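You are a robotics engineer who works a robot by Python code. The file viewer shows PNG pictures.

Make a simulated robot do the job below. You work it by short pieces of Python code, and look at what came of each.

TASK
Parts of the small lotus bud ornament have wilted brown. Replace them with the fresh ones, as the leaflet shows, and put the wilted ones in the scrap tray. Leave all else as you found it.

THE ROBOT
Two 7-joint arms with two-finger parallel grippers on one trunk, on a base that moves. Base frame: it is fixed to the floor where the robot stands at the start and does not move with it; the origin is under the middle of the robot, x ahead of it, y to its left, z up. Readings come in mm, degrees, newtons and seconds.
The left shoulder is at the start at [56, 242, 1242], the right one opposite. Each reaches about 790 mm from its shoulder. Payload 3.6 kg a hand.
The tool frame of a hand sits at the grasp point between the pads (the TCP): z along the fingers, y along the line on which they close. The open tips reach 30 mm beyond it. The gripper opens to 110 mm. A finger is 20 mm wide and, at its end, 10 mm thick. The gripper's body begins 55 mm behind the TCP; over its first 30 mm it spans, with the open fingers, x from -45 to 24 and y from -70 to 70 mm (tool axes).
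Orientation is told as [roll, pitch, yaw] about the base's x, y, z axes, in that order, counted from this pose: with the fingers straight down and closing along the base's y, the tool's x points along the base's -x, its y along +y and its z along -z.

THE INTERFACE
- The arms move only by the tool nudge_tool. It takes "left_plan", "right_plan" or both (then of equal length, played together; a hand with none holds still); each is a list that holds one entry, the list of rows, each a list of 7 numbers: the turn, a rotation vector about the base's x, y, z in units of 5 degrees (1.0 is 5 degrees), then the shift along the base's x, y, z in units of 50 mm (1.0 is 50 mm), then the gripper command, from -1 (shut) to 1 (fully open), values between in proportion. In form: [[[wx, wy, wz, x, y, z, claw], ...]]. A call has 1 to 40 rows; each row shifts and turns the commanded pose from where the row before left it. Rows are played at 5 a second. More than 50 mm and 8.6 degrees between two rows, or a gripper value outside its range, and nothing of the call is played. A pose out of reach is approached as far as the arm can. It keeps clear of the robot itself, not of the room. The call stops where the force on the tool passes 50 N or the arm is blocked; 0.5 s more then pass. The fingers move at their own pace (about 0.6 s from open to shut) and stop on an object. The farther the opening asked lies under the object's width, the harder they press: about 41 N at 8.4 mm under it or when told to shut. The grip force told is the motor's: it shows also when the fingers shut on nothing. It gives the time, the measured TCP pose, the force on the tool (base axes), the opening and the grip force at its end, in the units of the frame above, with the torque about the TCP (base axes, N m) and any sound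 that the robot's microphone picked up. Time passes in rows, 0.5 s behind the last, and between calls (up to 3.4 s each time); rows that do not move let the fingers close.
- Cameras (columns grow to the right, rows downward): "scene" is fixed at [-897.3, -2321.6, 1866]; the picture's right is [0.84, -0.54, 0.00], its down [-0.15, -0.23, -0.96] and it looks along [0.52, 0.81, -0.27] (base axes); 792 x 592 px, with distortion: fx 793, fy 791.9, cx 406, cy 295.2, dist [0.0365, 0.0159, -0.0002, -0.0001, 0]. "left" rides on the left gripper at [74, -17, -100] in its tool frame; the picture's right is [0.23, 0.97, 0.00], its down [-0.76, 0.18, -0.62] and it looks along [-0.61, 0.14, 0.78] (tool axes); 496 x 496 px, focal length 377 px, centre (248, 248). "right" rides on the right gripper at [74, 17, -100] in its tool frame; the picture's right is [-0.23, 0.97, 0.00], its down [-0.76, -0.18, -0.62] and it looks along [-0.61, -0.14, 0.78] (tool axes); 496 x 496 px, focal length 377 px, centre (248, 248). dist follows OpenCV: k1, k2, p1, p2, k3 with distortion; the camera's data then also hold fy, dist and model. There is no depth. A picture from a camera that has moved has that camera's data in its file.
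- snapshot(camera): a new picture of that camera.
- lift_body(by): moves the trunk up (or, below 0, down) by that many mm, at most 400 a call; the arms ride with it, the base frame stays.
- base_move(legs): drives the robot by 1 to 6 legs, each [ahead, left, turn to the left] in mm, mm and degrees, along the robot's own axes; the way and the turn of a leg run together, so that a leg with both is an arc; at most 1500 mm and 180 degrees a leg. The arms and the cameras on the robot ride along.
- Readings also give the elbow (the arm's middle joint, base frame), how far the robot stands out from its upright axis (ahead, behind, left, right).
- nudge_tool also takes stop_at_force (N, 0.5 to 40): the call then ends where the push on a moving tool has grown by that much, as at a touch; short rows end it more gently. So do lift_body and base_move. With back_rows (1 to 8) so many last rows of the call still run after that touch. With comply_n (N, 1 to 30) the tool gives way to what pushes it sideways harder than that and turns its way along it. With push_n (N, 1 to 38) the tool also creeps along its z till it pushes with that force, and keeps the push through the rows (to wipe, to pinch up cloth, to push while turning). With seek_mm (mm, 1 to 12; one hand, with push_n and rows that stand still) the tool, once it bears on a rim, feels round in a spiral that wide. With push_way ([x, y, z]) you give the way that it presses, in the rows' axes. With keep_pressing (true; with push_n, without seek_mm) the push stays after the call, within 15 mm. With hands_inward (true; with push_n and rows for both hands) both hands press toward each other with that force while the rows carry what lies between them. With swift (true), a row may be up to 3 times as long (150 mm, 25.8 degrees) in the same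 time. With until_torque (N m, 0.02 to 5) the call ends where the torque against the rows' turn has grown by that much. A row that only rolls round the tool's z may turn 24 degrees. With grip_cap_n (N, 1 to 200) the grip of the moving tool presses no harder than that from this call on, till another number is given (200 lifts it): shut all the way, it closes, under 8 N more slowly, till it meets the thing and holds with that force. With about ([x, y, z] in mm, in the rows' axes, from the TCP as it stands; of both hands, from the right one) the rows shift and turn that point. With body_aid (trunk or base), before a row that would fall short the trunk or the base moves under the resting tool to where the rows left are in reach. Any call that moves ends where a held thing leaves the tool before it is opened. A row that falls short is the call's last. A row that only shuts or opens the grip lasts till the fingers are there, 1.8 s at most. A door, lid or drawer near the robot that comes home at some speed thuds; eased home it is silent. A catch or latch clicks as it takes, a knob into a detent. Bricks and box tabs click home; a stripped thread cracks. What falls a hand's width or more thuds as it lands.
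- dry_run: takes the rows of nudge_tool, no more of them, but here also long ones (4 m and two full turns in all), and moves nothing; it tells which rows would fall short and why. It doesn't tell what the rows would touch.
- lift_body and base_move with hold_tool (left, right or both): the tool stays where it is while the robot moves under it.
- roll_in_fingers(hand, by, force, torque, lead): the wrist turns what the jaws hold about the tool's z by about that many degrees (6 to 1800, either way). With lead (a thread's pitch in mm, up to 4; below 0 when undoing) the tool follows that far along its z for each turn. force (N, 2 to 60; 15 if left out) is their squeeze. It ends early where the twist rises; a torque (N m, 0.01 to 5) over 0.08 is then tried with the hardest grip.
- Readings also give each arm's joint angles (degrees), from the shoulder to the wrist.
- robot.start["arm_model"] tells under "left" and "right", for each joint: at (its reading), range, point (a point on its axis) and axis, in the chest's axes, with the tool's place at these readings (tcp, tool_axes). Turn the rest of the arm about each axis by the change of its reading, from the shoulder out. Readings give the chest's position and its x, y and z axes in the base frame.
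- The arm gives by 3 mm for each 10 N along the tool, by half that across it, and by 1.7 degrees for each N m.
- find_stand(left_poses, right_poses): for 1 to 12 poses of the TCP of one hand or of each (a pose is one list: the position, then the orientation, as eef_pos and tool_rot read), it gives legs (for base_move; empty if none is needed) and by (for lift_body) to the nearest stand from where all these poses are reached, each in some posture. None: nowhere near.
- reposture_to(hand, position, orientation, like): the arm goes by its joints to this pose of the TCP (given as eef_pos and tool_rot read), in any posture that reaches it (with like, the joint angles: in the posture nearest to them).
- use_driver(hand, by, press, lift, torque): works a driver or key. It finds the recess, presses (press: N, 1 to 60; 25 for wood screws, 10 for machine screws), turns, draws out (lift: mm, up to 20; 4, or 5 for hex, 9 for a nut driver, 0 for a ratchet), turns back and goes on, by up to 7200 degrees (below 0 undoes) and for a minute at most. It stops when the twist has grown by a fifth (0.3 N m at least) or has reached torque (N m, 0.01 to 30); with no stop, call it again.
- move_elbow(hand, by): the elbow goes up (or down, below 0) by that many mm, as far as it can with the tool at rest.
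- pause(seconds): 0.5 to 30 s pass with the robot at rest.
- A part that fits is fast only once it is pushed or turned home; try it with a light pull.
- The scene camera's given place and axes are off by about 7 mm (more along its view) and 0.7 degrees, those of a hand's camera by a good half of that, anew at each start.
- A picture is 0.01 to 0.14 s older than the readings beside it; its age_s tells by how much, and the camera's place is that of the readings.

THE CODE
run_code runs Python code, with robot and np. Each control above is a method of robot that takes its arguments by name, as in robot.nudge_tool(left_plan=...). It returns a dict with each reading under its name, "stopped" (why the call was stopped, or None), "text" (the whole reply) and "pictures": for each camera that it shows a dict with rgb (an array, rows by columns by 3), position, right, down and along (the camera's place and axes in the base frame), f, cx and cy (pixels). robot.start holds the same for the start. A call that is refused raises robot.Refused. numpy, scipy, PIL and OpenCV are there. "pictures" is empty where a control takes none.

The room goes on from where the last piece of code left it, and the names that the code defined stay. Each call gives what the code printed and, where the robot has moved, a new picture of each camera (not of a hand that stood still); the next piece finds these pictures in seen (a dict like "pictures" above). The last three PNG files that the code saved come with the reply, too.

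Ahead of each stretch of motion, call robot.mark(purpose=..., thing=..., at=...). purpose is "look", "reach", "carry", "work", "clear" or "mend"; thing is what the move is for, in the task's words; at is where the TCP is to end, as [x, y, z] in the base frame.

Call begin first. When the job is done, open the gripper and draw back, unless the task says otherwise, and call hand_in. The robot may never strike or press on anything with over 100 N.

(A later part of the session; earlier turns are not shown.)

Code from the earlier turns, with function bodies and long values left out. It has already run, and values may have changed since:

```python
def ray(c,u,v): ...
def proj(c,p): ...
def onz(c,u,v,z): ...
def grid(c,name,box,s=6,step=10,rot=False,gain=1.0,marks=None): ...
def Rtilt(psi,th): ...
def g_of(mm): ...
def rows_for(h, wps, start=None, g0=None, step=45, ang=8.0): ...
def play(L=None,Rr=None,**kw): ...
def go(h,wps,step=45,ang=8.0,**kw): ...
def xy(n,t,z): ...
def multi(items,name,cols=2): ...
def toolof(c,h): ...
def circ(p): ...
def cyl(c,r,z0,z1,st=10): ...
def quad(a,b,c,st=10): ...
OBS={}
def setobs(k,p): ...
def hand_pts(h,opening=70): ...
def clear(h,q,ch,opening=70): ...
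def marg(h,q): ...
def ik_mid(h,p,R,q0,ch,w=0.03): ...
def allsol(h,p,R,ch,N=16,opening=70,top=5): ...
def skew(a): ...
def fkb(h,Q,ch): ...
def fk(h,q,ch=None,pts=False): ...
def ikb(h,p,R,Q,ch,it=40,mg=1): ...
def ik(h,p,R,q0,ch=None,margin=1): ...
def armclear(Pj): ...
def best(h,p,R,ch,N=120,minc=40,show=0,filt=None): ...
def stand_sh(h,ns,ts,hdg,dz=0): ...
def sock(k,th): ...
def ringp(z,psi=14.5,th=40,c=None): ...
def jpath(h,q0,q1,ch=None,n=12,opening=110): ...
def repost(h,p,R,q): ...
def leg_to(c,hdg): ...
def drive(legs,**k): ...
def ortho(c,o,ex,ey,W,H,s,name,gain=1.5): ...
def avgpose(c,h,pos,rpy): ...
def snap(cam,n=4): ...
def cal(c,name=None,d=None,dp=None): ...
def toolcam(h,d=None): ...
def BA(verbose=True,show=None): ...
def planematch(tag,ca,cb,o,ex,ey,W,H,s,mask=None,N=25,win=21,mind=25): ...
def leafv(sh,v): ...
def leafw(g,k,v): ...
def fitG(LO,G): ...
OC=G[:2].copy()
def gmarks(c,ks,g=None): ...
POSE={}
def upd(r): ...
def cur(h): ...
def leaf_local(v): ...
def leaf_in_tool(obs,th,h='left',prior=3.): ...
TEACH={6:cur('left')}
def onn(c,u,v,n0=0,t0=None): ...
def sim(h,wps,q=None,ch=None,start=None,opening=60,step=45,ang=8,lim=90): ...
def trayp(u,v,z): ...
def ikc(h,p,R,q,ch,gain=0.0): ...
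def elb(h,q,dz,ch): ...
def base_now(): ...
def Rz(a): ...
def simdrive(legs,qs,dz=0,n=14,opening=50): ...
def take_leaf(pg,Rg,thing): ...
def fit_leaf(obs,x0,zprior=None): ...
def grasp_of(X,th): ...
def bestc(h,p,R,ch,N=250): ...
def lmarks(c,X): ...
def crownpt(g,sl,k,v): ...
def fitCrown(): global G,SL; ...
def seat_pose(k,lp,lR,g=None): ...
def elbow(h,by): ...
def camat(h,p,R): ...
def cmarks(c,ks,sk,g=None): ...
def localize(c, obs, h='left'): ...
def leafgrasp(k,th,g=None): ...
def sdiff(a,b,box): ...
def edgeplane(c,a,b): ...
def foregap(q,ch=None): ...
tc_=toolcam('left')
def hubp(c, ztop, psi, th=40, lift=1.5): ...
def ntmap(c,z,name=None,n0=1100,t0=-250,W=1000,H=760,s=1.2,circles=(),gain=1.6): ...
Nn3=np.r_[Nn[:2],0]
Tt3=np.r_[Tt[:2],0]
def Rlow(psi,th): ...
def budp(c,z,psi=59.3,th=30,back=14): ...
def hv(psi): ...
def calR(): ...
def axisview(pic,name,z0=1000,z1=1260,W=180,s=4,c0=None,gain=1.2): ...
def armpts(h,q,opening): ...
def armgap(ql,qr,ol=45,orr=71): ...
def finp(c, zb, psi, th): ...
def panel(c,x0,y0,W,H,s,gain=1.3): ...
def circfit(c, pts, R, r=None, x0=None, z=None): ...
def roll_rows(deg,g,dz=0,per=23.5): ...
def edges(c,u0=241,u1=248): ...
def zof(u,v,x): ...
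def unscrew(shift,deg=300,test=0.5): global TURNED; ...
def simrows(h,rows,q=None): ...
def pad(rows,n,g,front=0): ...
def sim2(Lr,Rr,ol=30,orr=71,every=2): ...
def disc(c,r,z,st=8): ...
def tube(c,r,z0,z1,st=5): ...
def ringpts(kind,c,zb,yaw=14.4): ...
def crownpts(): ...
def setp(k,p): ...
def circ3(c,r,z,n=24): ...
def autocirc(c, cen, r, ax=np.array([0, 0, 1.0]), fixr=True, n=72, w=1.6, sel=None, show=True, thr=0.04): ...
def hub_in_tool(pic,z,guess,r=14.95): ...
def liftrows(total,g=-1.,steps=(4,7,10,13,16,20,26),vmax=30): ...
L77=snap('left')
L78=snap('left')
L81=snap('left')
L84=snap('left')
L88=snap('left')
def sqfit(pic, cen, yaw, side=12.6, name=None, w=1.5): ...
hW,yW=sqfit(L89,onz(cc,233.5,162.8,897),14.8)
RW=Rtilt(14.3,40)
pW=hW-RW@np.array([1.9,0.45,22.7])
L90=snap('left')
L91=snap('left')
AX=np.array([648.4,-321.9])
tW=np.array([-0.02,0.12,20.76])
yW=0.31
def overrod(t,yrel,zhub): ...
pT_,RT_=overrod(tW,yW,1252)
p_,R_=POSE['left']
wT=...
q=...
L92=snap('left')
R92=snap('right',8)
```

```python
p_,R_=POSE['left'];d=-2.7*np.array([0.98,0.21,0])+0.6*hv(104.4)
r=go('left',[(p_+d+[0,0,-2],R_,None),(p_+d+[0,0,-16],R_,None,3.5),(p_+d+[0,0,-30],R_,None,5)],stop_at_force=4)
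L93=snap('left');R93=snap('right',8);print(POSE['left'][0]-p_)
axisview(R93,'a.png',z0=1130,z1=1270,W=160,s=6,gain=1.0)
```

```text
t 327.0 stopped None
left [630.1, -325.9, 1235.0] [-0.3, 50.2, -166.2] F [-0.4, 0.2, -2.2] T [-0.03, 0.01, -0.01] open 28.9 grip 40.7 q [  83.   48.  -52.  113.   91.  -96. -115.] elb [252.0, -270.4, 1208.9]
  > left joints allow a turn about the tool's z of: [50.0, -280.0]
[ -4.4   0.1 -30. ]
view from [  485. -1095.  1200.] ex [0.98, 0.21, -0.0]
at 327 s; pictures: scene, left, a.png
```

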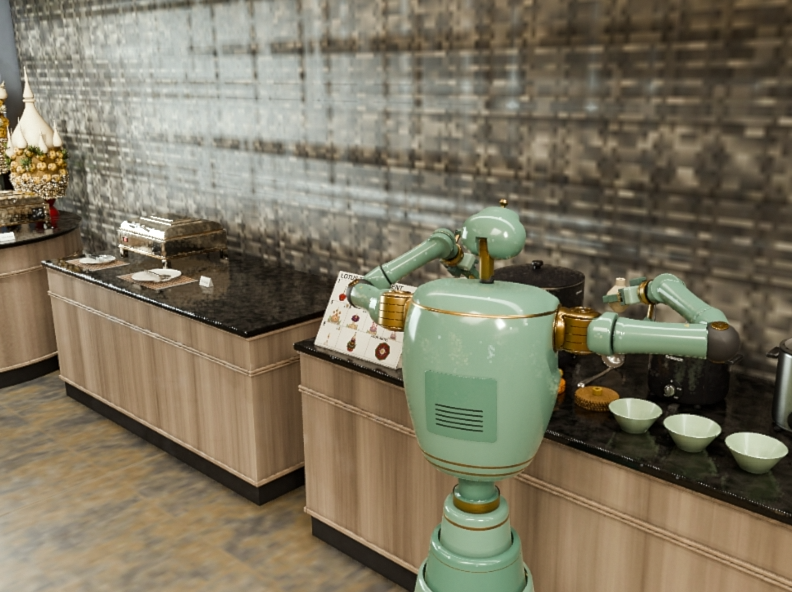

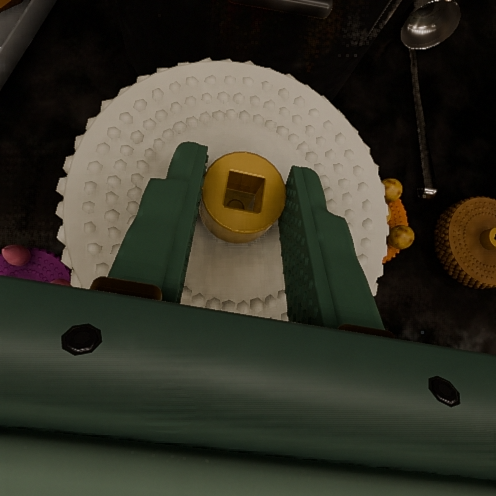

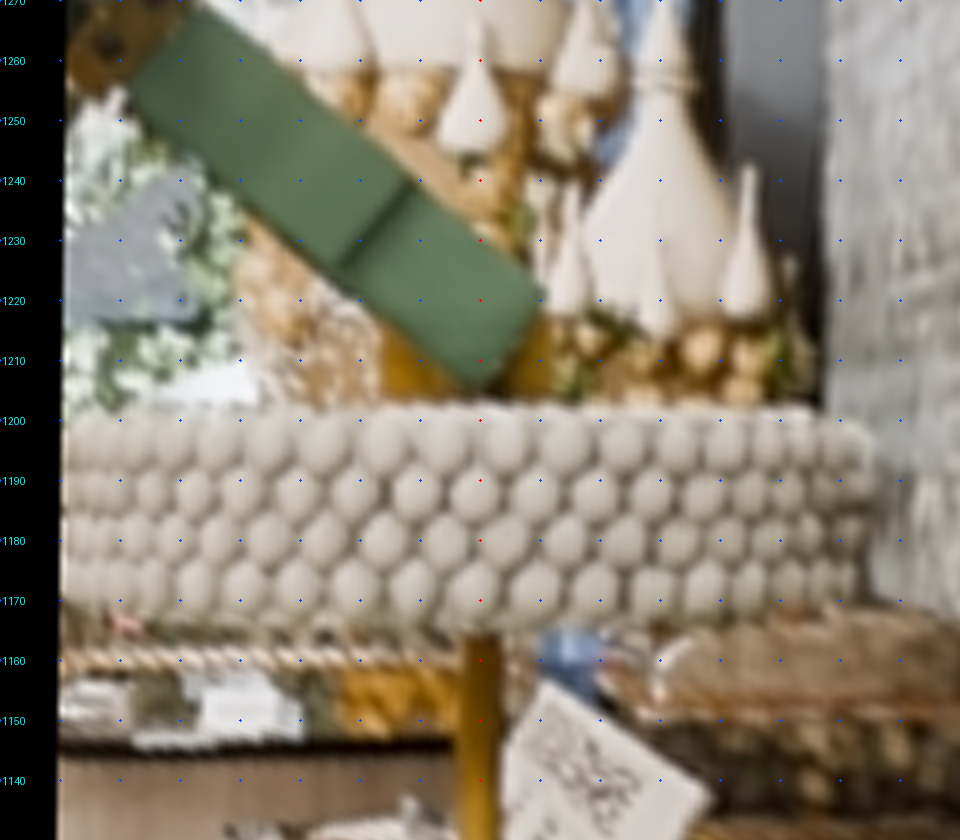

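```python
p_,R_=POSE['left'];d=1.6*np.array([0.98,0.21,0])
r=go('left',[(p_+d+[0,0,-20],R_,None,20),(p_+d+[0,0,-78],R_,None,20)])
L94=snap('left');h,y=sqfit(L94,onz(cal(L94),244,191,L94['tp'][2]-13.3),14.3)
def rodmarks(pic,h): return proj(cal(pic),np.r_[circ3(h,4,1195.5,12),circ3(h,4,1183,12),circ3(h,4,h[2],12)])
cc=cal(L94);hW_=L94['tp']+L94['tR']@tW
grid(L94,'a.png',(190,40,350,240),5.5,gain=1.2,marks=rodmarks(L94,hW_))
grid(L78,'b.png',(190,30,350,240),5,gain=1.2,marks=rodmarks(L78,L78['tp']+L78['tR']@np.array([4.18,0.44,16.96])))
```

```text
t 328.4 stopped None
left [632.0, -323.8, 1155.0] [-0.2, 50.2, -166.1] F [0.0, -0.6, -1.2] T [-0.05, 0.01, 0.01] open 28.9 grip 40.9 q [  71.   49.  -52.  116.   78.  -86. -118.] elb [233.3, -278.2, 1165.1]
  > left joints allow a turn about the tool's z of: [50.0, -300.0]
square [647.71, -320.32, 1141.95] yaw 13.8 side 13.27 mad 0.044 | in tool [-0.01, 0.3, 20.75] yaw rel -0.38
at 328 s; pictures: scene, left, a.png, b.png
```

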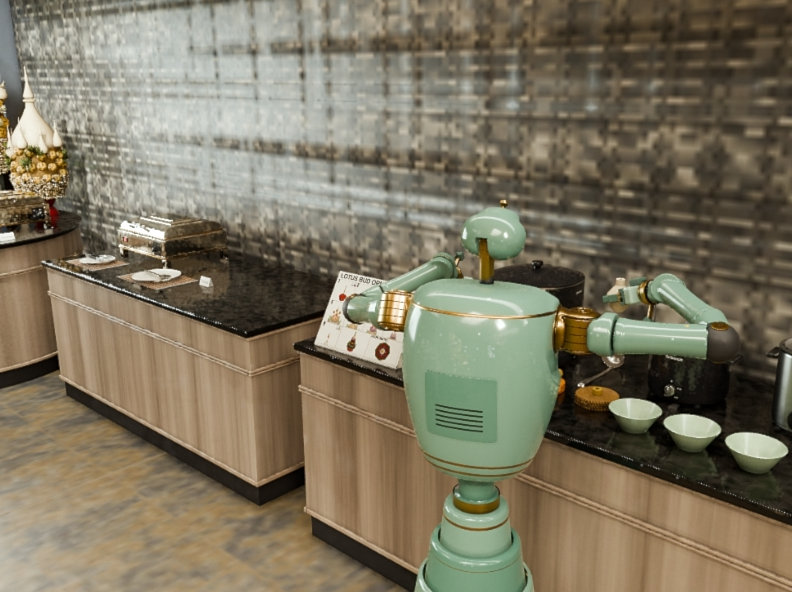

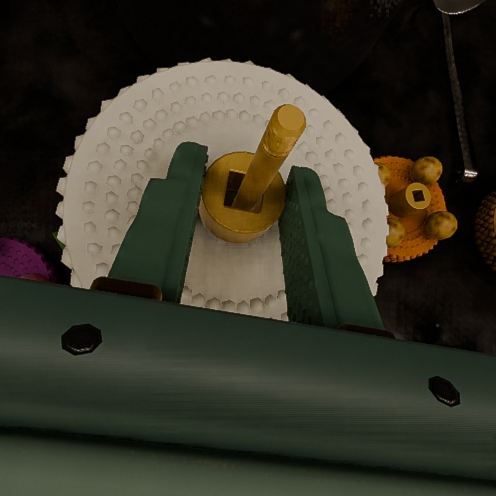

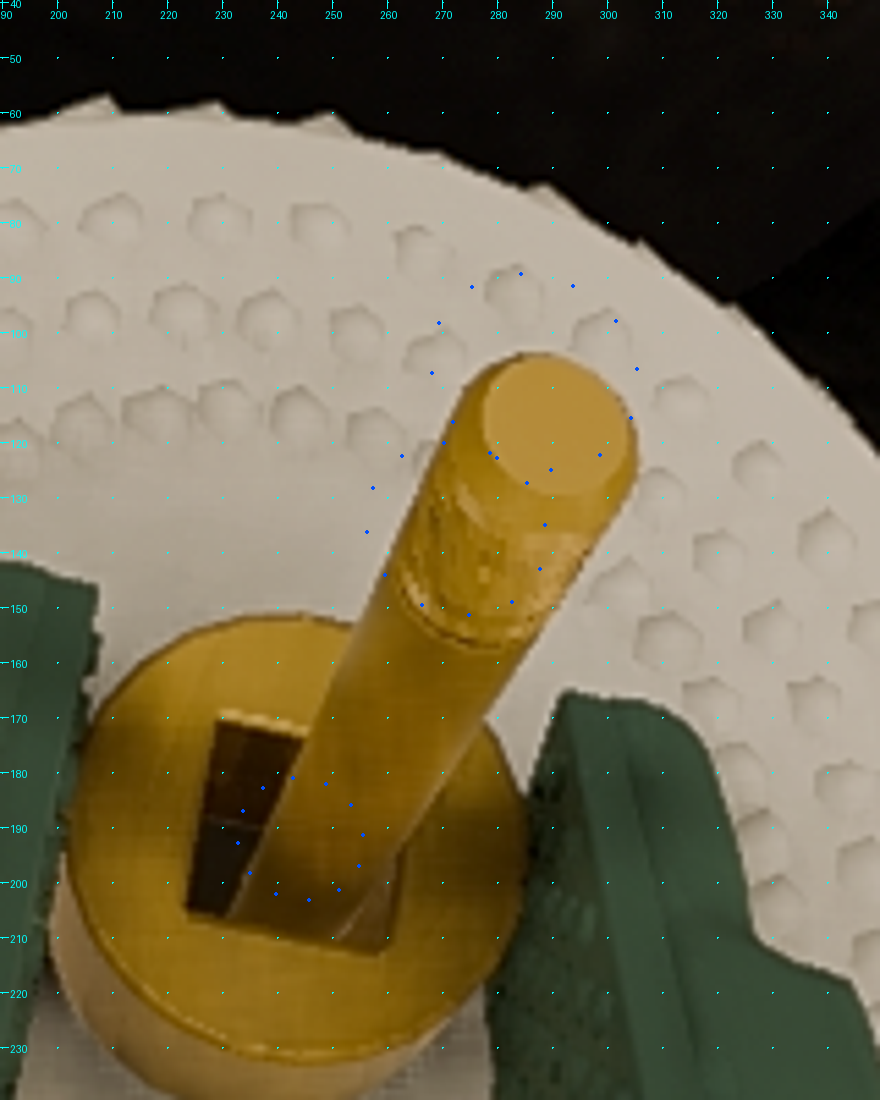

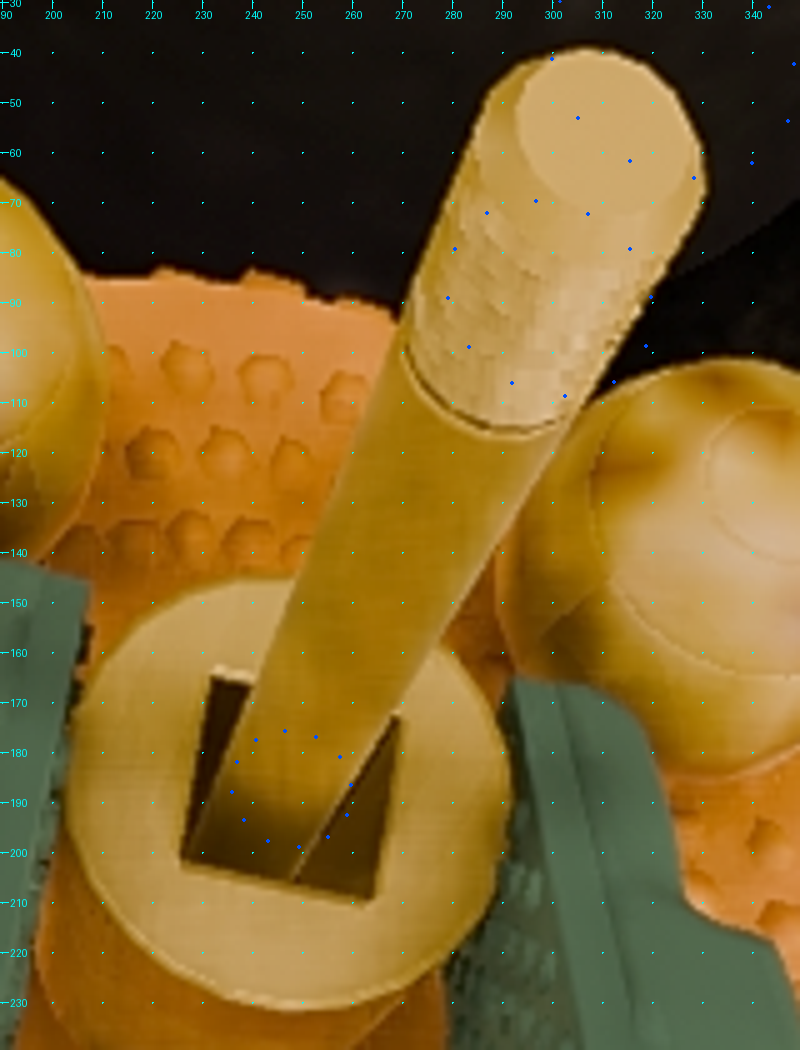

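```python
h78=L78['tp']+L78['tR']@np.array([4.18,0.44,16.96]);o,d=ray(cal(L78),311.5,55.7);s=((h78[:2]-o[:2])@d[:2])/(d[:2]@d[:2]);top=o+s*d;print(top,h78);ZROD=top[2]
rt=onz(cal(L94),291,116.5,ZROD);off=rt-hW_;print('rod - hole: fwd',off@hv(14.4),'left',off@hv(104.4))
p_,R_=POSE['left'];d=np.r_[off[:2],0];R2=Rz(0.3)@R_
r=go('left',[(p_+d+[0,0,-5],R2,None),(p_+d+[0,0,-30],R2,None,4),(p_+d+[0,0,-60],R2,None,5)],stop_at_force=8)
L95=snap('left');print(POSE['left'][0]-p_)
```

```text
[ 648.8 -322.  1191.7] [ 648.8 -322.9 1127.9]
rod - hole: fwd 0.5157107506776437 left -1.950124079641283
t 331.7 stopped None
left [632.0, -325.0, 1097.0] [-0.3, 50.2, -166.1] F [-2.2, 0.0, 0.1] T [0.0, 0.08, 0.04] open 28.9 grip 41.1 q [  63.   50.  -54.  116.   68.  -79. -120.] elb [225.7, -286.2, 1137.7]
  > left joints allow a turn about the tool's z of: [60.0, -330.0]
[  0.   -1.2 -58. ]
at 332 s; pictures: scene, left
```

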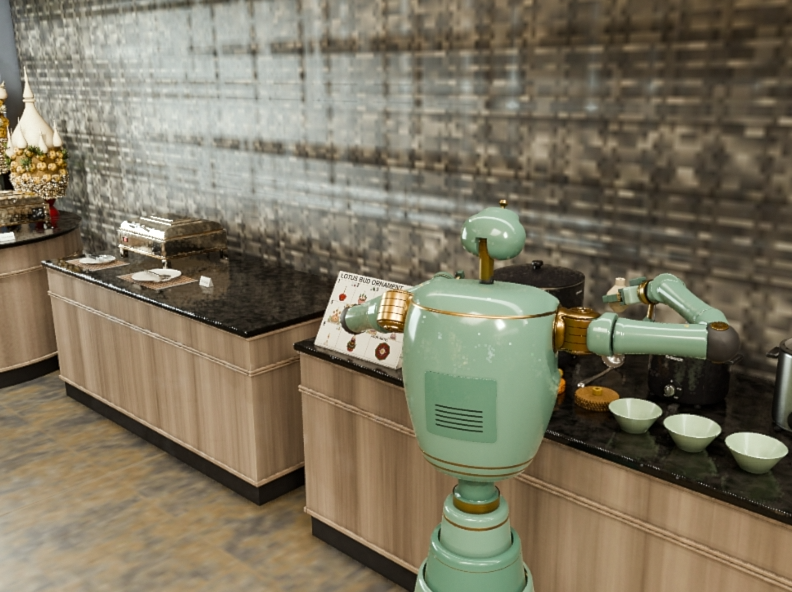

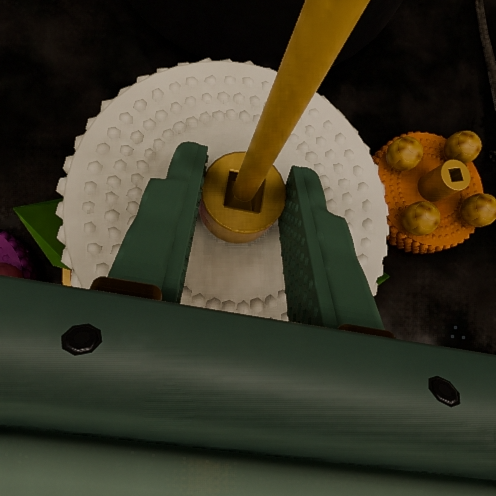

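```python
p_,R_=POSE['left']
r=go('left',[(p_+[-0.5,0,-10],R_,None,10),(p_+[-1.4,0.2,-100],R_,None,10),(p_+[-1.5,0.2,-116],R_,None,3)],stop_at_force=10)
L96=snap('left');print(POSE['left'][0]-p_,TEACH['brown'][0])
multi([(L84,(0,0,496,340),1.3,dict(gain=1.3,step=50)),(L96,(0,0,496,340),1.3,dict(gain=1.3,step=50))],'a.png')
```

```text
t 337.6 stopped stopped in row 18 (left hand): the force on the tool changed by as much as was asked; the commanded pose now lies on the row's line, as far along as the tool got
left [633.1, -325.3, 988.2] [-0.1, 50.4, -166.0] F [0.4, -0.6, 2.1] T [0.04, -0.11, 0.0] open 28.9 grip 40.9 q [  49.   48.  -56.  111.   50.  -63. -125.] elb [205.0, -305.5, 1088.1]
  > left joints allow a turn about the tool's z of: [110.0, -250.0]
  > stopped in row 18 (left hand): the force on the tool changed by as much as was asked; the commanded pose now lies on the row's line, as far along as the tool got
[   1.1   -0.3 -108.8] [ 630.  -325.   985.7]
at 338 s; pictures: scene, left, a.png
```

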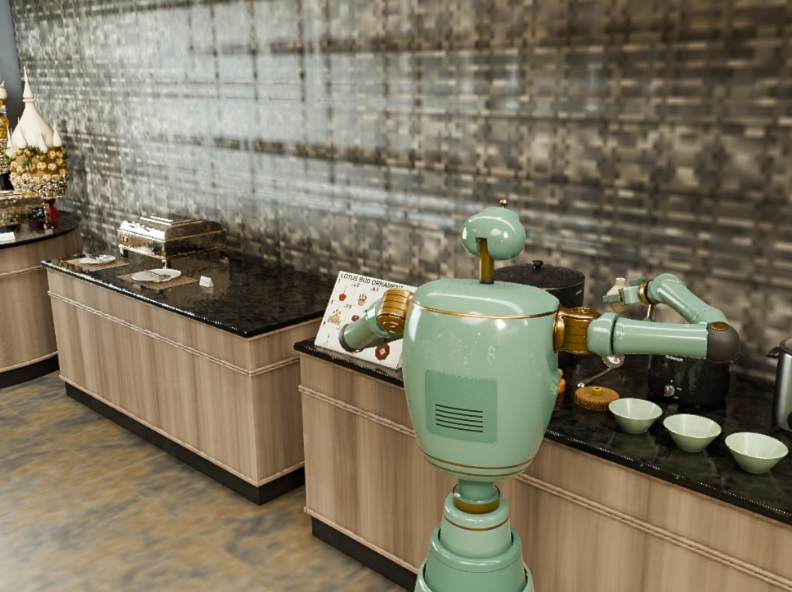

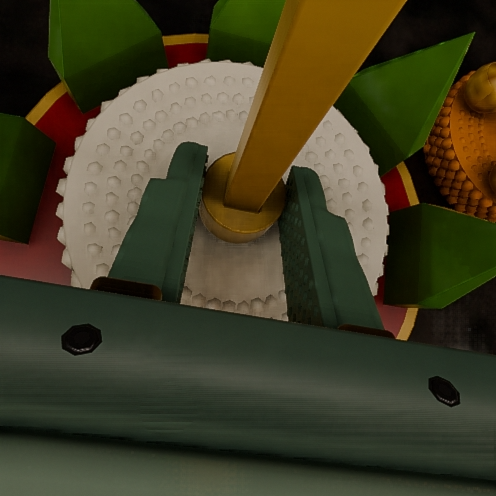

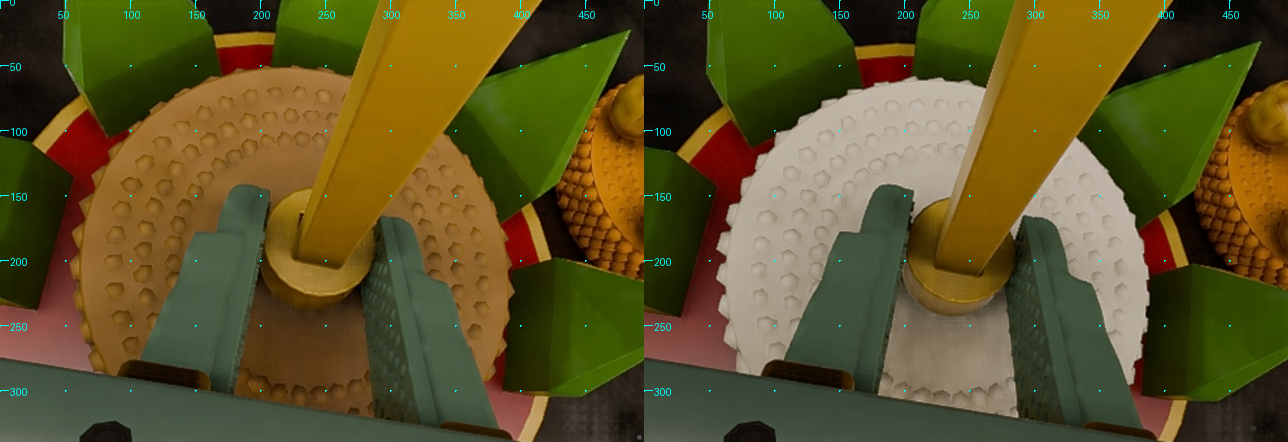

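```python
setp('white',ringpts('white',OC,925));p_,R_=POSE['left']
pO,RO_=TEACH['orange_park'];RO_=Rtilt(33.1,40);tO=np.array([4.17,0.44,16.96]);hO=np.array([817.9,-494.3,911.8]);pO=hO-RO_@tO
w=[(p_-10*hv(14.4)+[0,0,24],R_,None,25),(p_-50*hv(14.4)+[0,0,62],R_,None,30),(xy(490,-600,1070),Rtilt(20,40),None),(xy(570,-690,1020),Rtilt(30,40),None),(pO-15*hv(33)+[0,0,42],RO_,None,30)]
q=sim('left',w+[(pO,RO_,None)],opening=40,lim=40)
robot.mark(purpose="reach",thing="orange ring",at=[float(a) for a in pO])
r=play([[0.]*6+[g_of(39)]]+rows_for('left',w,g0=g_of(39),step=40))
L97=snap('left');h,y=sqfit(L97,hO,33.1)
```

```text
[ 505. -491. 1012.] 2 r q [  51.   50.  -55.  115.   53.  -67. -123.] err 0.0 dq 2 E [ 109. -343. 1100.] {'crown': (22, 'hand'), 'rod': (16, 'hand'), 'white': (11, 'hand')}
[ 465. -490. 1050.] 2 r q [  52.   57.  -52.  125.   59.  -72. -118.] err 0.0 dq 5 E [  81. -324. 1125.] {'rod': (27, 'hand')}
[ 490. -600. 1070.] 3 r q [  59.   34.  -59.  126.   58. -104.  -91.] err 0.0 dq 11 E [ 187. -389. 1090.] {'rod': (30, 'hand')}
[ 570. -690. 1020.] 3 r q [  60.   10.  -68.  100.   43. -107.  -82.] err 0.0 dq 10 E [ 260. -500. 1068.] {}
[ 614. -715.  962.] 3 r q [ 61.   1. -73.  79.  33. -93. -82.] err 0.0 dq 8 E [ 277. -545. 1070.] {'orange': (28, 'hand')}
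[ 629. -710.  920.] 1 r q [ 60.  -1. -77.  69.  29. -82. -83.] err 0.0 dq 11 E [ 278. -556. 1067.] {'orange': (5, 'hand')}
t 341.4 stopped None
left [791.2, -511.9, 961.2] [-0.3, 49.7, -147.1] F [-0.1, -0.7, 0.2] T [-0.01, 0.01, -0.01] open 38.6 grip 0.0 q [ 61.   1. -74.  79.  34. -93. -81.] elb [419.0, -443.4, 1069.1]
  > left joints allow a turn about the tool's z of: [130.0, -120.0]
square [817.85, -493.94, 911.8] yaw 33.5 side 13.0 mad 0.048 | in tool [-16.32, -0.44, 56.36] yaw rel 0.27
at 341 s; pictures: scene, left
```

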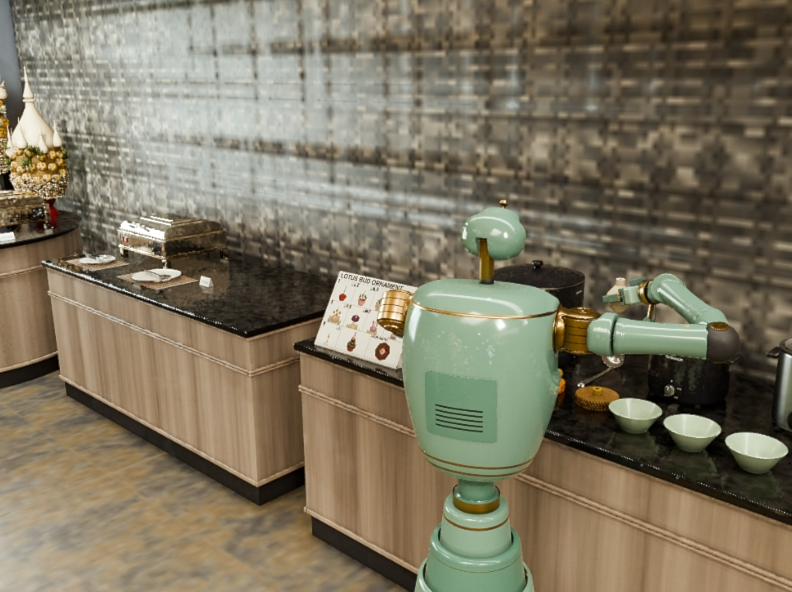

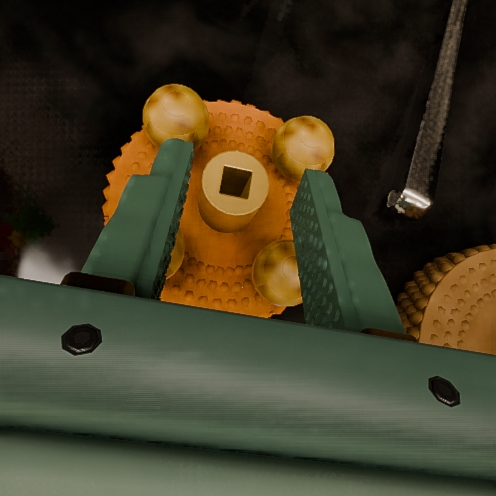

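```python
def takehub(h,yaw,t,zoff,px):
    R=Rtilt(yaw,40);p=h-R@t
    r=go('left',[(p+[0,0,14]-3*hv(yaw),R,None,20),(p+[0,0,4],R,None,10),(p,R,None,5)])
    pic=snap('left');h2,y2=sqfit(pic,h,yaw);p_,R_=POSE['left'];e=R_.T@(h2-p_)-t;print('error in tool',np.round(e,2))
    assert np.linalg.norm(e)<5 and np.linalg.norm(r['left_force'])<6
    r=play(rows_for('left',[(p_+R_@np.array([0,e[1],0]),R_,g_of(35))])+[[0.]*6+[-1.]])
    pic=snap('left');p_,R_=POSE['left'];h3,y3=sqfit(pic,np.r_[h2[:2],p_[2]+(h2-pic['tp'])[2]*0+zoff],yaw)
    return pic,pic['tR'].T@(h3-pic['tp']),y3-np.degrees(np.arctan2(pic['tR'][1,2],pic['tR'][0,2]))
L98,tO2,yO2=takehub(h,33.3,tO,-7.9,None)
multi([(L81,(180,120,310,250),4.6,dict(gain=1.3)),(L98,(180,120,310,250),4.6,dict(gain=1.3))],'a.png')
```

```text
t 342.7 stopped None
left [804.1, -502.9, 918.2] [0.3, 49.8, -146.6] F [0.6, 0.3, 0.4] T [0.0, 0.02, -0.02] open 38.6 grip 0.1 q [ 60.  -1. -77.  70.  29. -82. -82.] elb [423.5, -453.6, 1067.5]
  > left joints allow a turn about the tool's z of: [130.0, -130.0]
square [817.76, -494.12, 911.8] yaw 32.97 side 13.05 mad 0.035 | in tool [5.76, -0.16, 16.04] yaw rel -0.02
error in tool [ 1.4 -0.3 -0.4]
t 343.5 stopped None
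left [804.9, -503.6, 918.3] [0.3, 49.9, -146.2] F [-0.4, -0.3, -0.4] T [0.05, 0.0, -0.01] open 28.5 grip 41.2 q [ 60.  -1. -77.  69.  29. -82. -82.] elb [422.8, -455.0, 1067.4]
  > left joints allow a turn about the tool's z of: [130.0, -130.0]
square [819.05, -494.59, 910.4] yaw 32.76 side 13.27 mad 0.03 | in tool [5.35, 0.69, 17.2] yaw rel -0.59
at 344 s; pictures: scene, left, a.png
```

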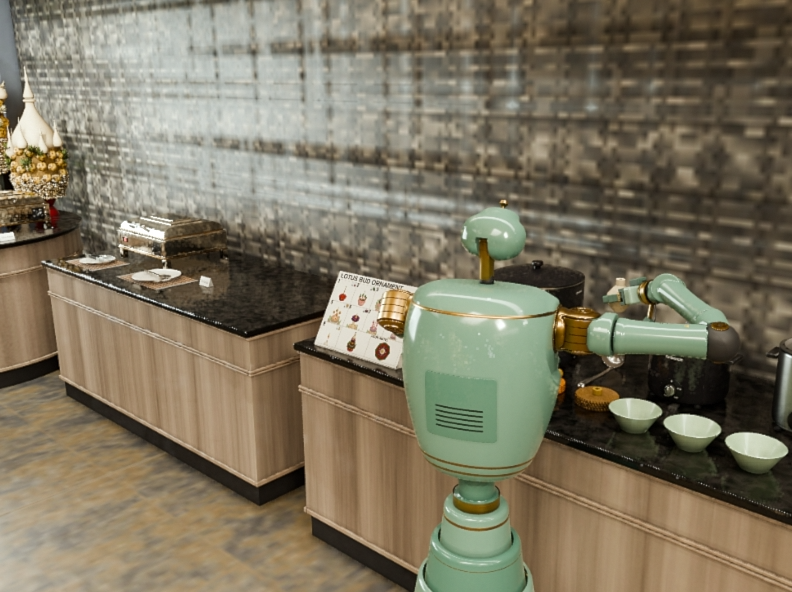

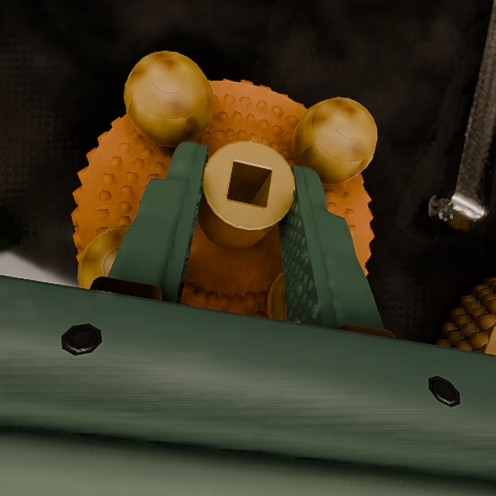

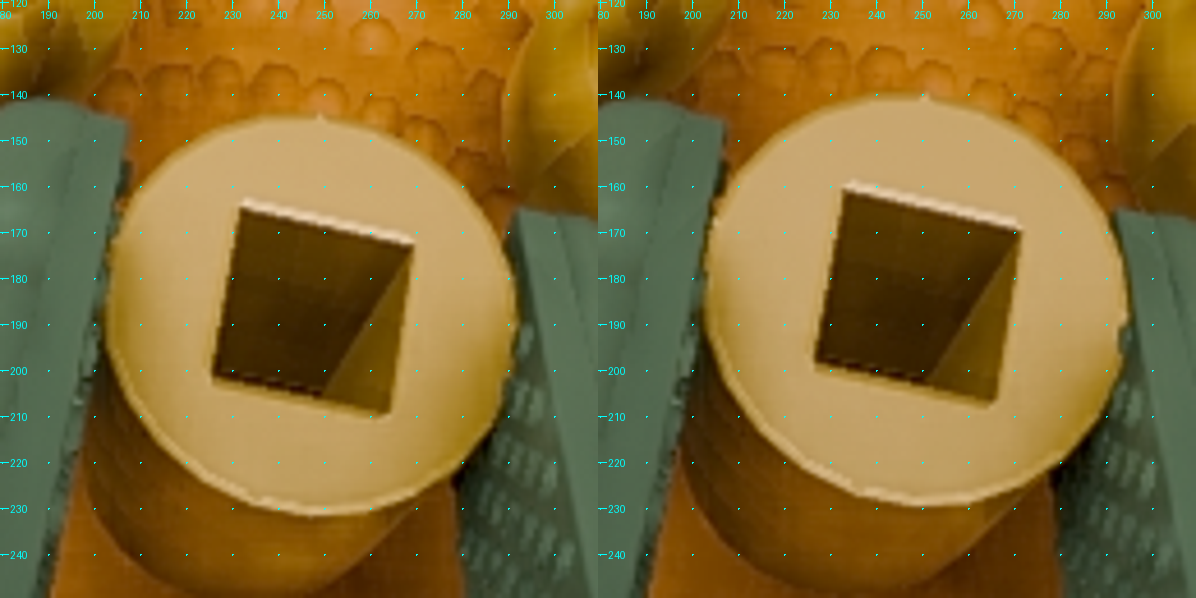

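```python
def norm_t(t,side): c=tc_['position'];return c+(t-c)*13.05/side
tO2=norm_t(tO2,13.27);print(tO2,yO2);yO2=-0.3
OBS.pop('orange')
pT_,RT_=overrod(tO2,yO2,1265)
p_,R_=POSE['left']
wT=[(p_+[0,0,20],R_,None,10),(p_+[0,0,130]-10*Nn3,R_,None),(pT_-125*Tt3+30*Nn3+[0,0,-15],Rtilt(20,40),None),(pT_-55*Tt3+8*Nn3+[0,0,20],RT_,None,35),(pT_+[0,0,18],RT_,None,25),(pT_,RT_,None,9)]
sim('left',wT,opening=30,lim=60)
robot.mark(purpose="carry",thing="orange ring",at=[float(a) for a in overrod(tO2,yO2,1037)[0]])
r=go('left',wT)
L99=snap('left');R99=snap('right',8);print(L99['tp']+L99['tR']@tO2)
axisview(R99,'a.png',z0=1150,z1=1290,W=160,s=6,gain=1.0)
```

```text
[ 6.3  0.5 15.4] -0.5946004067088069
[ 629. -711.  938.] 3 r q [ 61.  -0. -75.  72.  31. -86. -83.] err 0.0 dq 1 E [ 280. -554. 1071.] {'counter': (56, 'hand'), 'finial': (54, 'hand')}
[ 619. -711. 1048.] 3 r q [  66.    0.  -66.   85.   43. -106.  -83.] err 0.0 dq 7 E [ 293. -545. 1097.] {}
[ 544. -617. 1255.] 6 r q [  79.   15.  -42.  108.   86. -133.  -89.] err 0.0 dq 8 E [ 286. -454. 1173.] {}
[ 522. -547. 1290.] 3 r q [  79.   24.  -32.  109.   97. -132. -101.] err 0.0 dq 4 E [ 258. -411. 1183.] {}
[ 514. -492. 1288.] 3 r q [  76.   29.  -26.  107.   98. -130. -110.] err 0.0 dq 3 E [ 235. -390. 1172.] {}
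[ 514. -492. 1270.] 2 r q [  73.   29.  -25.  109.   95. -128. -111.] err 0.0 dq 2 E [ 231. -391. 1157.] {'rod': (54, 'hand')}
t 347.8 stopped None
left [631.9, -323.1, 1269.6] [0.3, 50.1, -165.2] F [-0.2, -0.5, -1.7] T [-0.04, 0.0, -0.02] open 28.5 grip 40.9 q [  73.   30.  -26.  109.   95. -126. -112.] elb [326.9, -302.9, 1162.8]
  > left joints allow a turn about the tool's z of: [60.0, -280.0]
[ 647.5 -320.4 1264.5]
view from [  485. -1096.  1200.] ex [0.98, 0.21, -0.0]
at 348 s; pictures: scene, left, a.png
```

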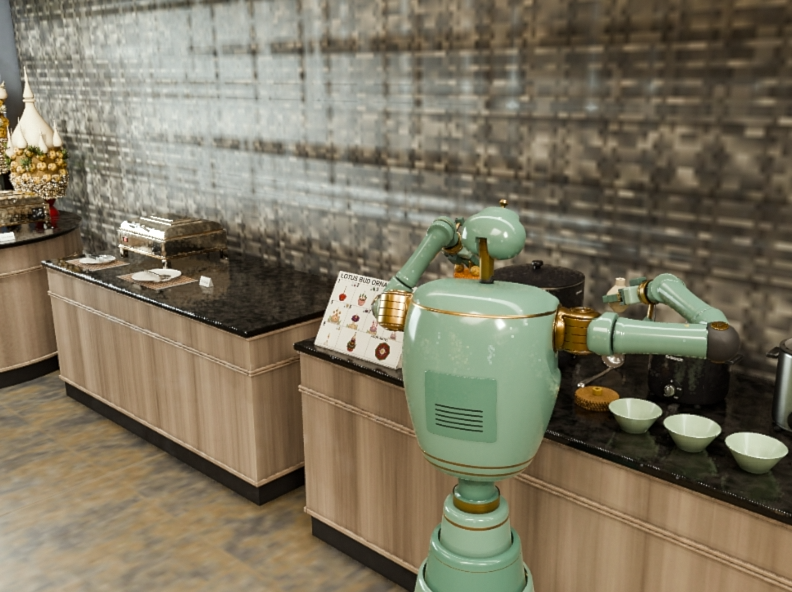

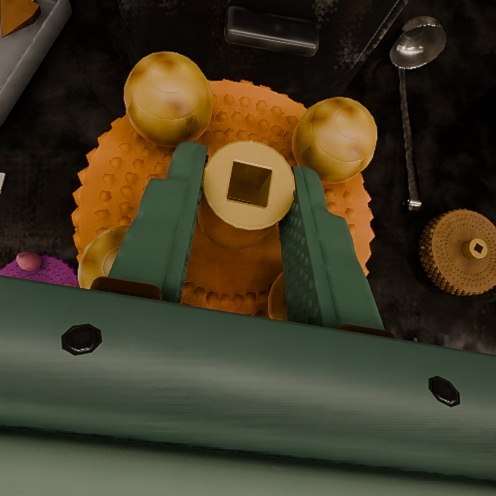

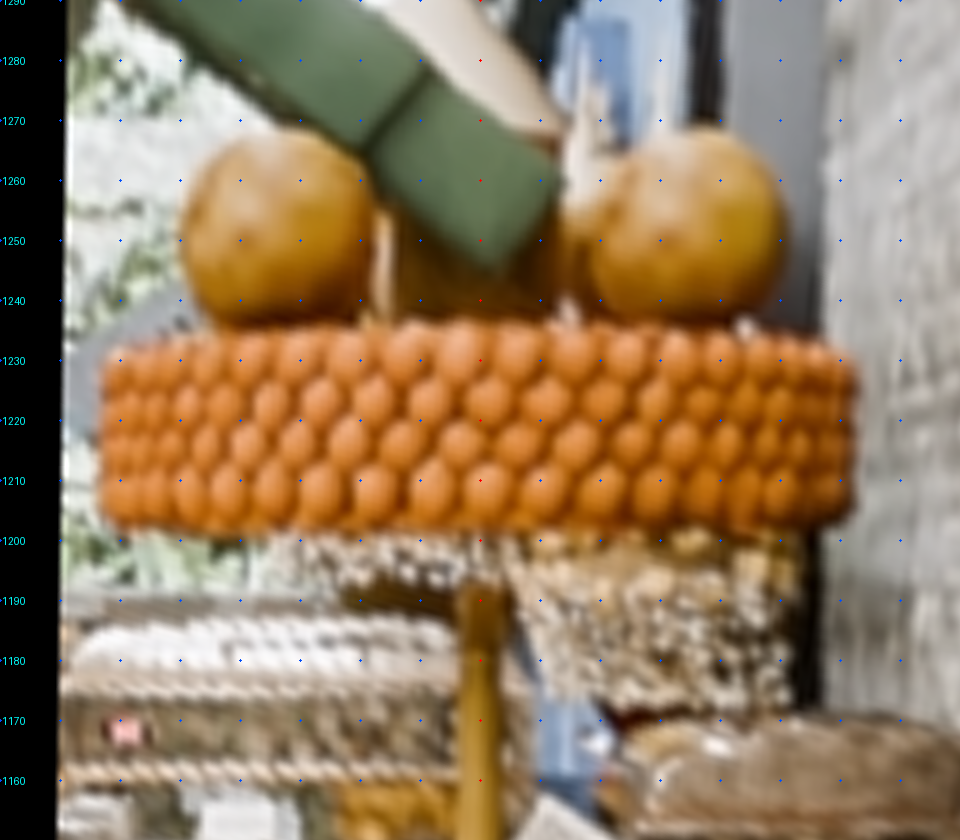

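```python
def thread_top(d,first=26,second=84):
    p_,R_=POSE['left']
    r=go('left',[(p_+d+[0,0,-3],R_,None),(p_+d+[0,0,-15],R_,None,4),(p_+d+[0,0,-first],R_,None,5.5)],stop_at_force=4)
    if r['stopped']: return False
    p_,R_=POSE['left'];r=go('left',[(p_+[0,0,-second],R_,None,21)]);return True
ok=thread_top(-1.4*hv(104.4)+0.3*hv(14.4))
L100=snap('left');hh=L100['tp']+L100['tR']@tO2;print(hh)
grid(L100,'a.png',(190,60,350,240),5.5,gain=1.2,marks=proj(cal(L100),np.r_[circ3(hh,3,ZROD,12),circ3(hh,4,hh[2],12)]))
```

```text
t 349.4 stopped None
left [632.8, -325.1, 1245.8] [0.2, 50.1, -165.2] F [-0.5, -0.6, -2.6] T [-0.01, 0.01, -0.02] open 28.5 grip 41.1 q [  69.   31.  -26.  112.   92. -123. -113.] elb [316.3, -306.8, 1143.0]
  > left joints allow a turn about the tool's z of: [50.0, -280.0]
t 350.7 stopped None
left [633.0, -324.3, 1160.4] [0.2, 50.1, -165.2] F [0.3, 0.0, -1.2] T [0.0, 0.04, -0.01] open 28.5 grip 40.7 q [  54.   31.  -24.  116.   78. -112. -123.] elb [289.3, -327.7, 1078.9]
  > left joints allow a turn about the tool's z of: [50.0, -330.0]
[ 648.1 -320.7 1155.7]
at 351 s; pictures: scene, left, a.png
```

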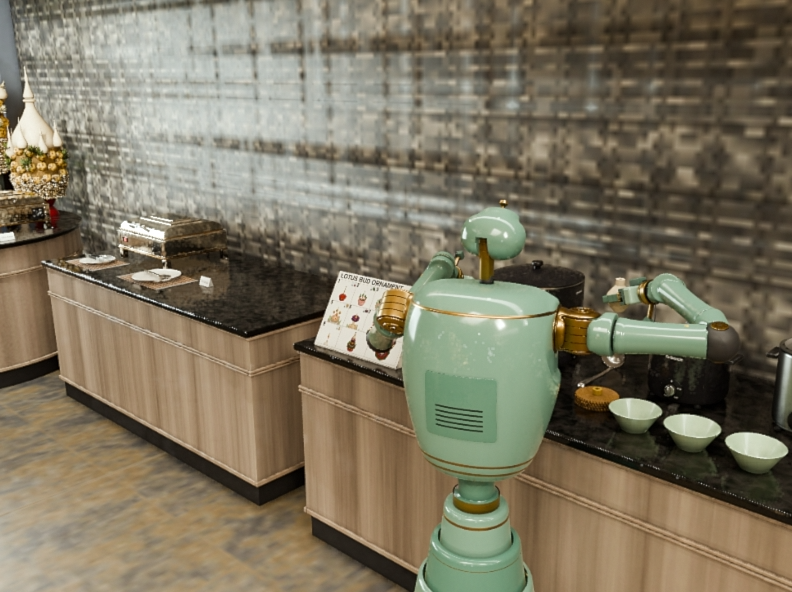

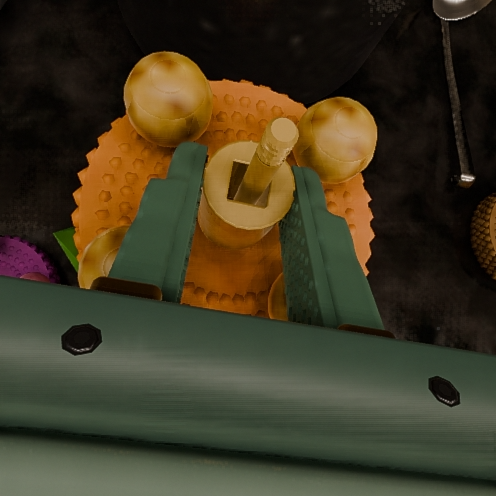

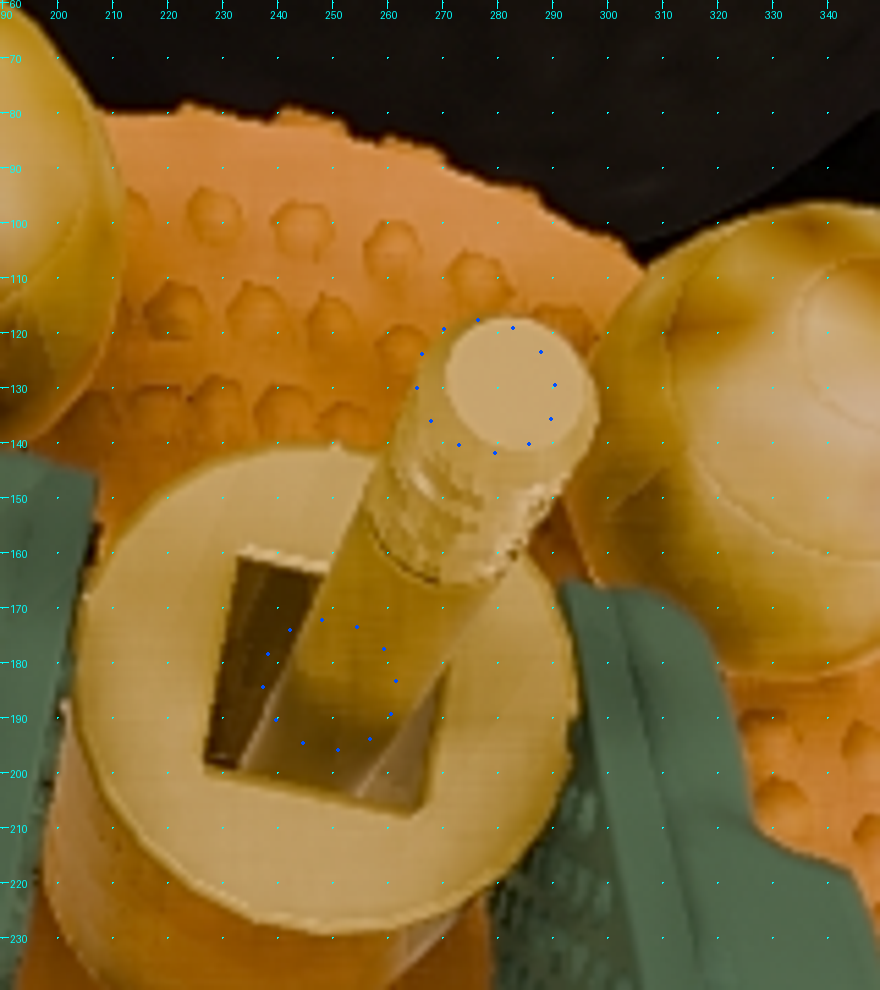

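```python
rt=onz(cal(L100),283,129,ZROD);off=rt-hh;print('rod - hole: fwd',off@hv(14.4),'left',off@hv(104.4))
p_,R_=POSE['left'];d=np.r_[off[:2],0]
w=[(p_+d+[0,0,-8],R_,None),(p_+d+[0,0,-32],R_,None,4),(p_+d+[-0.5,0,-108],R_,None,10),(p_+d+[-0.5,0,-126],R_,None,3)]
sim('left',w,opening=30,lim=20)
r=go('left',w,stop_at_force=10)
L101=snap('left');print(POSE['left'][0]-p_,L101['tp']+L101['tR']@tO2,TEACH['orange'][0])
multi([(L77,(0,0,496,340),1.3,dict(gain=1.3,step=50)),(L101,(0,0,496,340),1.3,dict(gain=1.3,step=50))],'a.png')
```

```text
rod - hole: fwd 0.4854032681143156 left -1.1399421981355364
[ 515. -492. 1152.] 1 r q [  52.   30.  -24.  116.   77. -111. -124.] err 0.0 dq 1 E [ 181. -400. 1073.] {'rod': (10, 'hand')}
[ 515. -492. 1128.] 6 r q [  48.   30.  -23.  116.   73. -107. -127.] err 0.0 dq 1 E [ 170. -404. 1058.] {'rod': (10, 'hand')}
[ 515. -492. 1052.] 8 r q [  37.   30.  -23.  115.   61.  -93. -136.] err 0.0 dq 2 E [ 134. -419. 1020.] {'rod': (10, 'hand')}
[ 515. -492. 1034.] 6 r q [  35.   30.  -23.  114.   58.  -90. -138.] err 0.0 dq 1 E [ 126. -423. 1013.] {'rod': (10, 'hand')}
t 357.0 stopped stopped in row 21 (left hand): the force on the tool changed by as much as was asked; the commanded pose now lies on the row's line, as far along as the tool got
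left [633.4, -325.1, 1041.7] [0.1, 50.3, -165.2] F [1.3, 1.5, -0.9] T [0.04, 0.0, -0.02] open 28.5 grip 41.1 q [  35.   30.  -23.  114.   59.  -91. -137.] elb [241.9, -369.9, 1016.7]
  > left joints allow a turn about the tool's z of: [50.0, -150.0]
  > stopped in row 21 (left hand): the force on the tool changed by as much as was asked; the commanded pose now lies on the row's line, as far along as the tool got
[   0.4   -0.8 -118.7] [ 648.9 -322.  1037.2] [ 633.6 -325.9 1044.7]
at 357 s; pictures: scene, left, a.png
```

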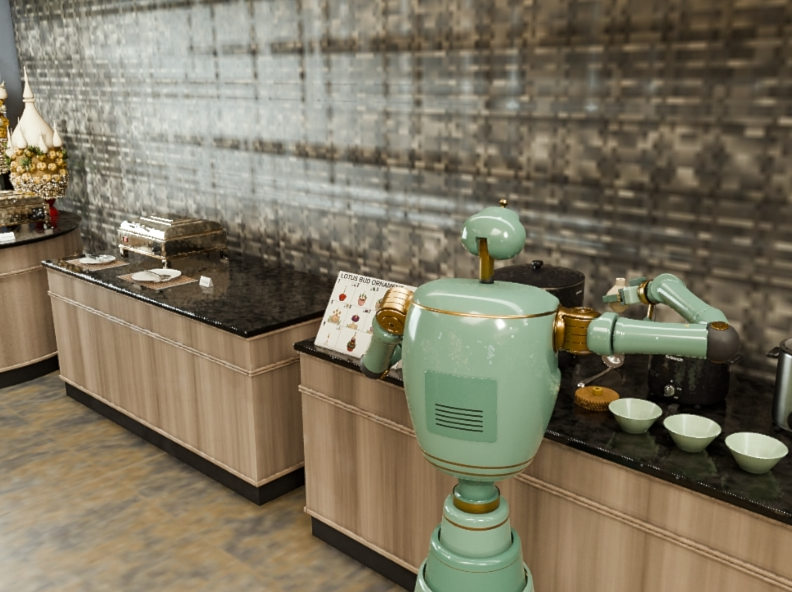

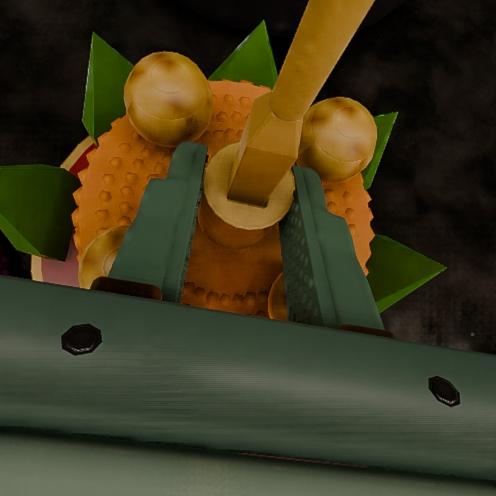

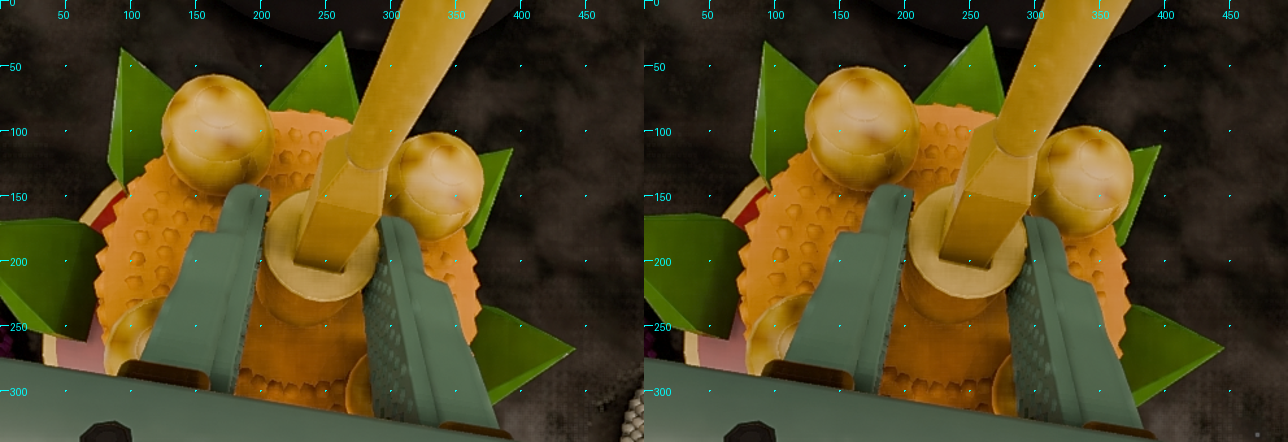

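```python
setp('orange',ringpts('orange',OC,970));p_,R_=POSE['left']
tP=np.array([0.15,0.32,20.5]);hP=np.array([555.3,-147.25,893.3]);RPk=Rtilt(30.2,40);pP=hP-RPk@tP
w=[(p_-12*hv(14.4)+[0,0,26],R_,None,25),(p_-55*hv(14.4)+[0,0,50],R_,None,30),(xy(440,-400,1075),Rtilt(22,40),None),(xy(455,-320,1020),RPk,None),(pP-8*hv(30)+[0,0,55],RPk,None,30)]
q=sim('left',w+[(pP,RPk,None)],opening=38,lim=40)
pT_,RT_=overrod(tP,0,1248)
q=sim('left',[(pP+[0,0,200],RPk,None),(pT_+125*Tt3+[0,0,-10],Rtilt(22,40),None),(pT_+[0,0,18],RT_,None),(pT_+[0,0,-165],RT_,None),(pT_+[0,0,-100]-60*hv(14),RT_,None),(xy(430,-600,1100),Rtilt(15,60),None),(xy(465,-682,975),Rtilt(16,90),None),(xy(465,-682,880),Rtilt(16,90),None)],q=q,opening=38,lim=-100)
```

```text
[ 503. -491. 1068.] 2 r q [  37.   31.  -22.  118.   63.  -97. -134.] err 0.0 dq 3 E [ 130. -413. 1025.] {'rod': (14, 'hand'), 'orange': (5, 'hand')}
[ 460. -490. 1092.] 2 r q [  35.   36.  -19.  127.   70. -103. -127.] err 0.0 dq 5 E [ 106. -393. 1033.] {'rod': (28, 'hand'), 'orange': (27, 'hand')}
[ 440. -400. 1075.] 3 r q [  26.   44.   -8.  123.   70.  -94. -135.] err 0.0 dq 4 E [  55. -374. 1040.] {'orange': (38, 'hand')}
[ 455. -320. 1020.] 3 r q [  23.   41.   -4.  108.   60.  -81. -146.] err 0.0 dq 5 E [  50. -386. 1026.] {}
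[ 467. -304.  961.] 3 r q [  22.   37.   -6.   98.   55.  -69. -156.] err 0.0 dq 4 E [  53. -401. 1012.] {'crown': (35, 'hand'), 'purple': (22, 'hand')}
[ 475. -302.  906.] 2 r q [  21.   34.   -8.   90.   50.  -59. -163.] err 0.0 dq 5 E [  57. -417.  999.] {'counter': (38, 'hand'), 'crown': (30, 'hand'), 'purple': (3, 'hand')}
[ 475. -302. 1106.] 5 r q [  39.   43.   -6.  104.   71.  -94. -141.] err 0.0 dq 7 E [  96. -363. 1065.] {}
[ 514. -367. 1251.] 4 r q [  68.   38.  -18.   99.   89. -116. -129.] err 0.0 dq 8 E [ 185. -359. 1151.] {}
[ 514. -492. 1279.] 3 r q [  76.   32.  -29.  108.   96. -124. -111.] err 0.0 dq 6 E [ 224. -380. 1174.] {}
[ 514. -492. 1096.] 5 r q [  44.   31.  -24.  116.   67. -100. -131.] err 0.0 dq 7 E [ 152. -406. 1044.] {}
[ 455. -489. 1161.] 2 r q [  48.   39.  -20.  128.   85. -114. -116.] err 0.0 dq 10 E [ 139. -370. 1079.] {}
[ 430. -600. 1100.] 3 r q [  63.   32.  -49.  129.  103. -135.  -79.] err 0.0 dq 13 E [ 203. -391. 1111.] {}
[ 465. -682.  975.] 4 r q [  64.   12.  -64.   93.  111. -138.  -78.] err 0.0 dq 11 E [ 266. -484. 1092.] {}
[ 465. -682.  880.] 3 r q [  50.    9.  -60.   85.   88. -127.  -95.] err 0.0 dq 8 E [ 233. -514. 1032.] {}
at 357 s; pictures: none, as the robot has not moved
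```

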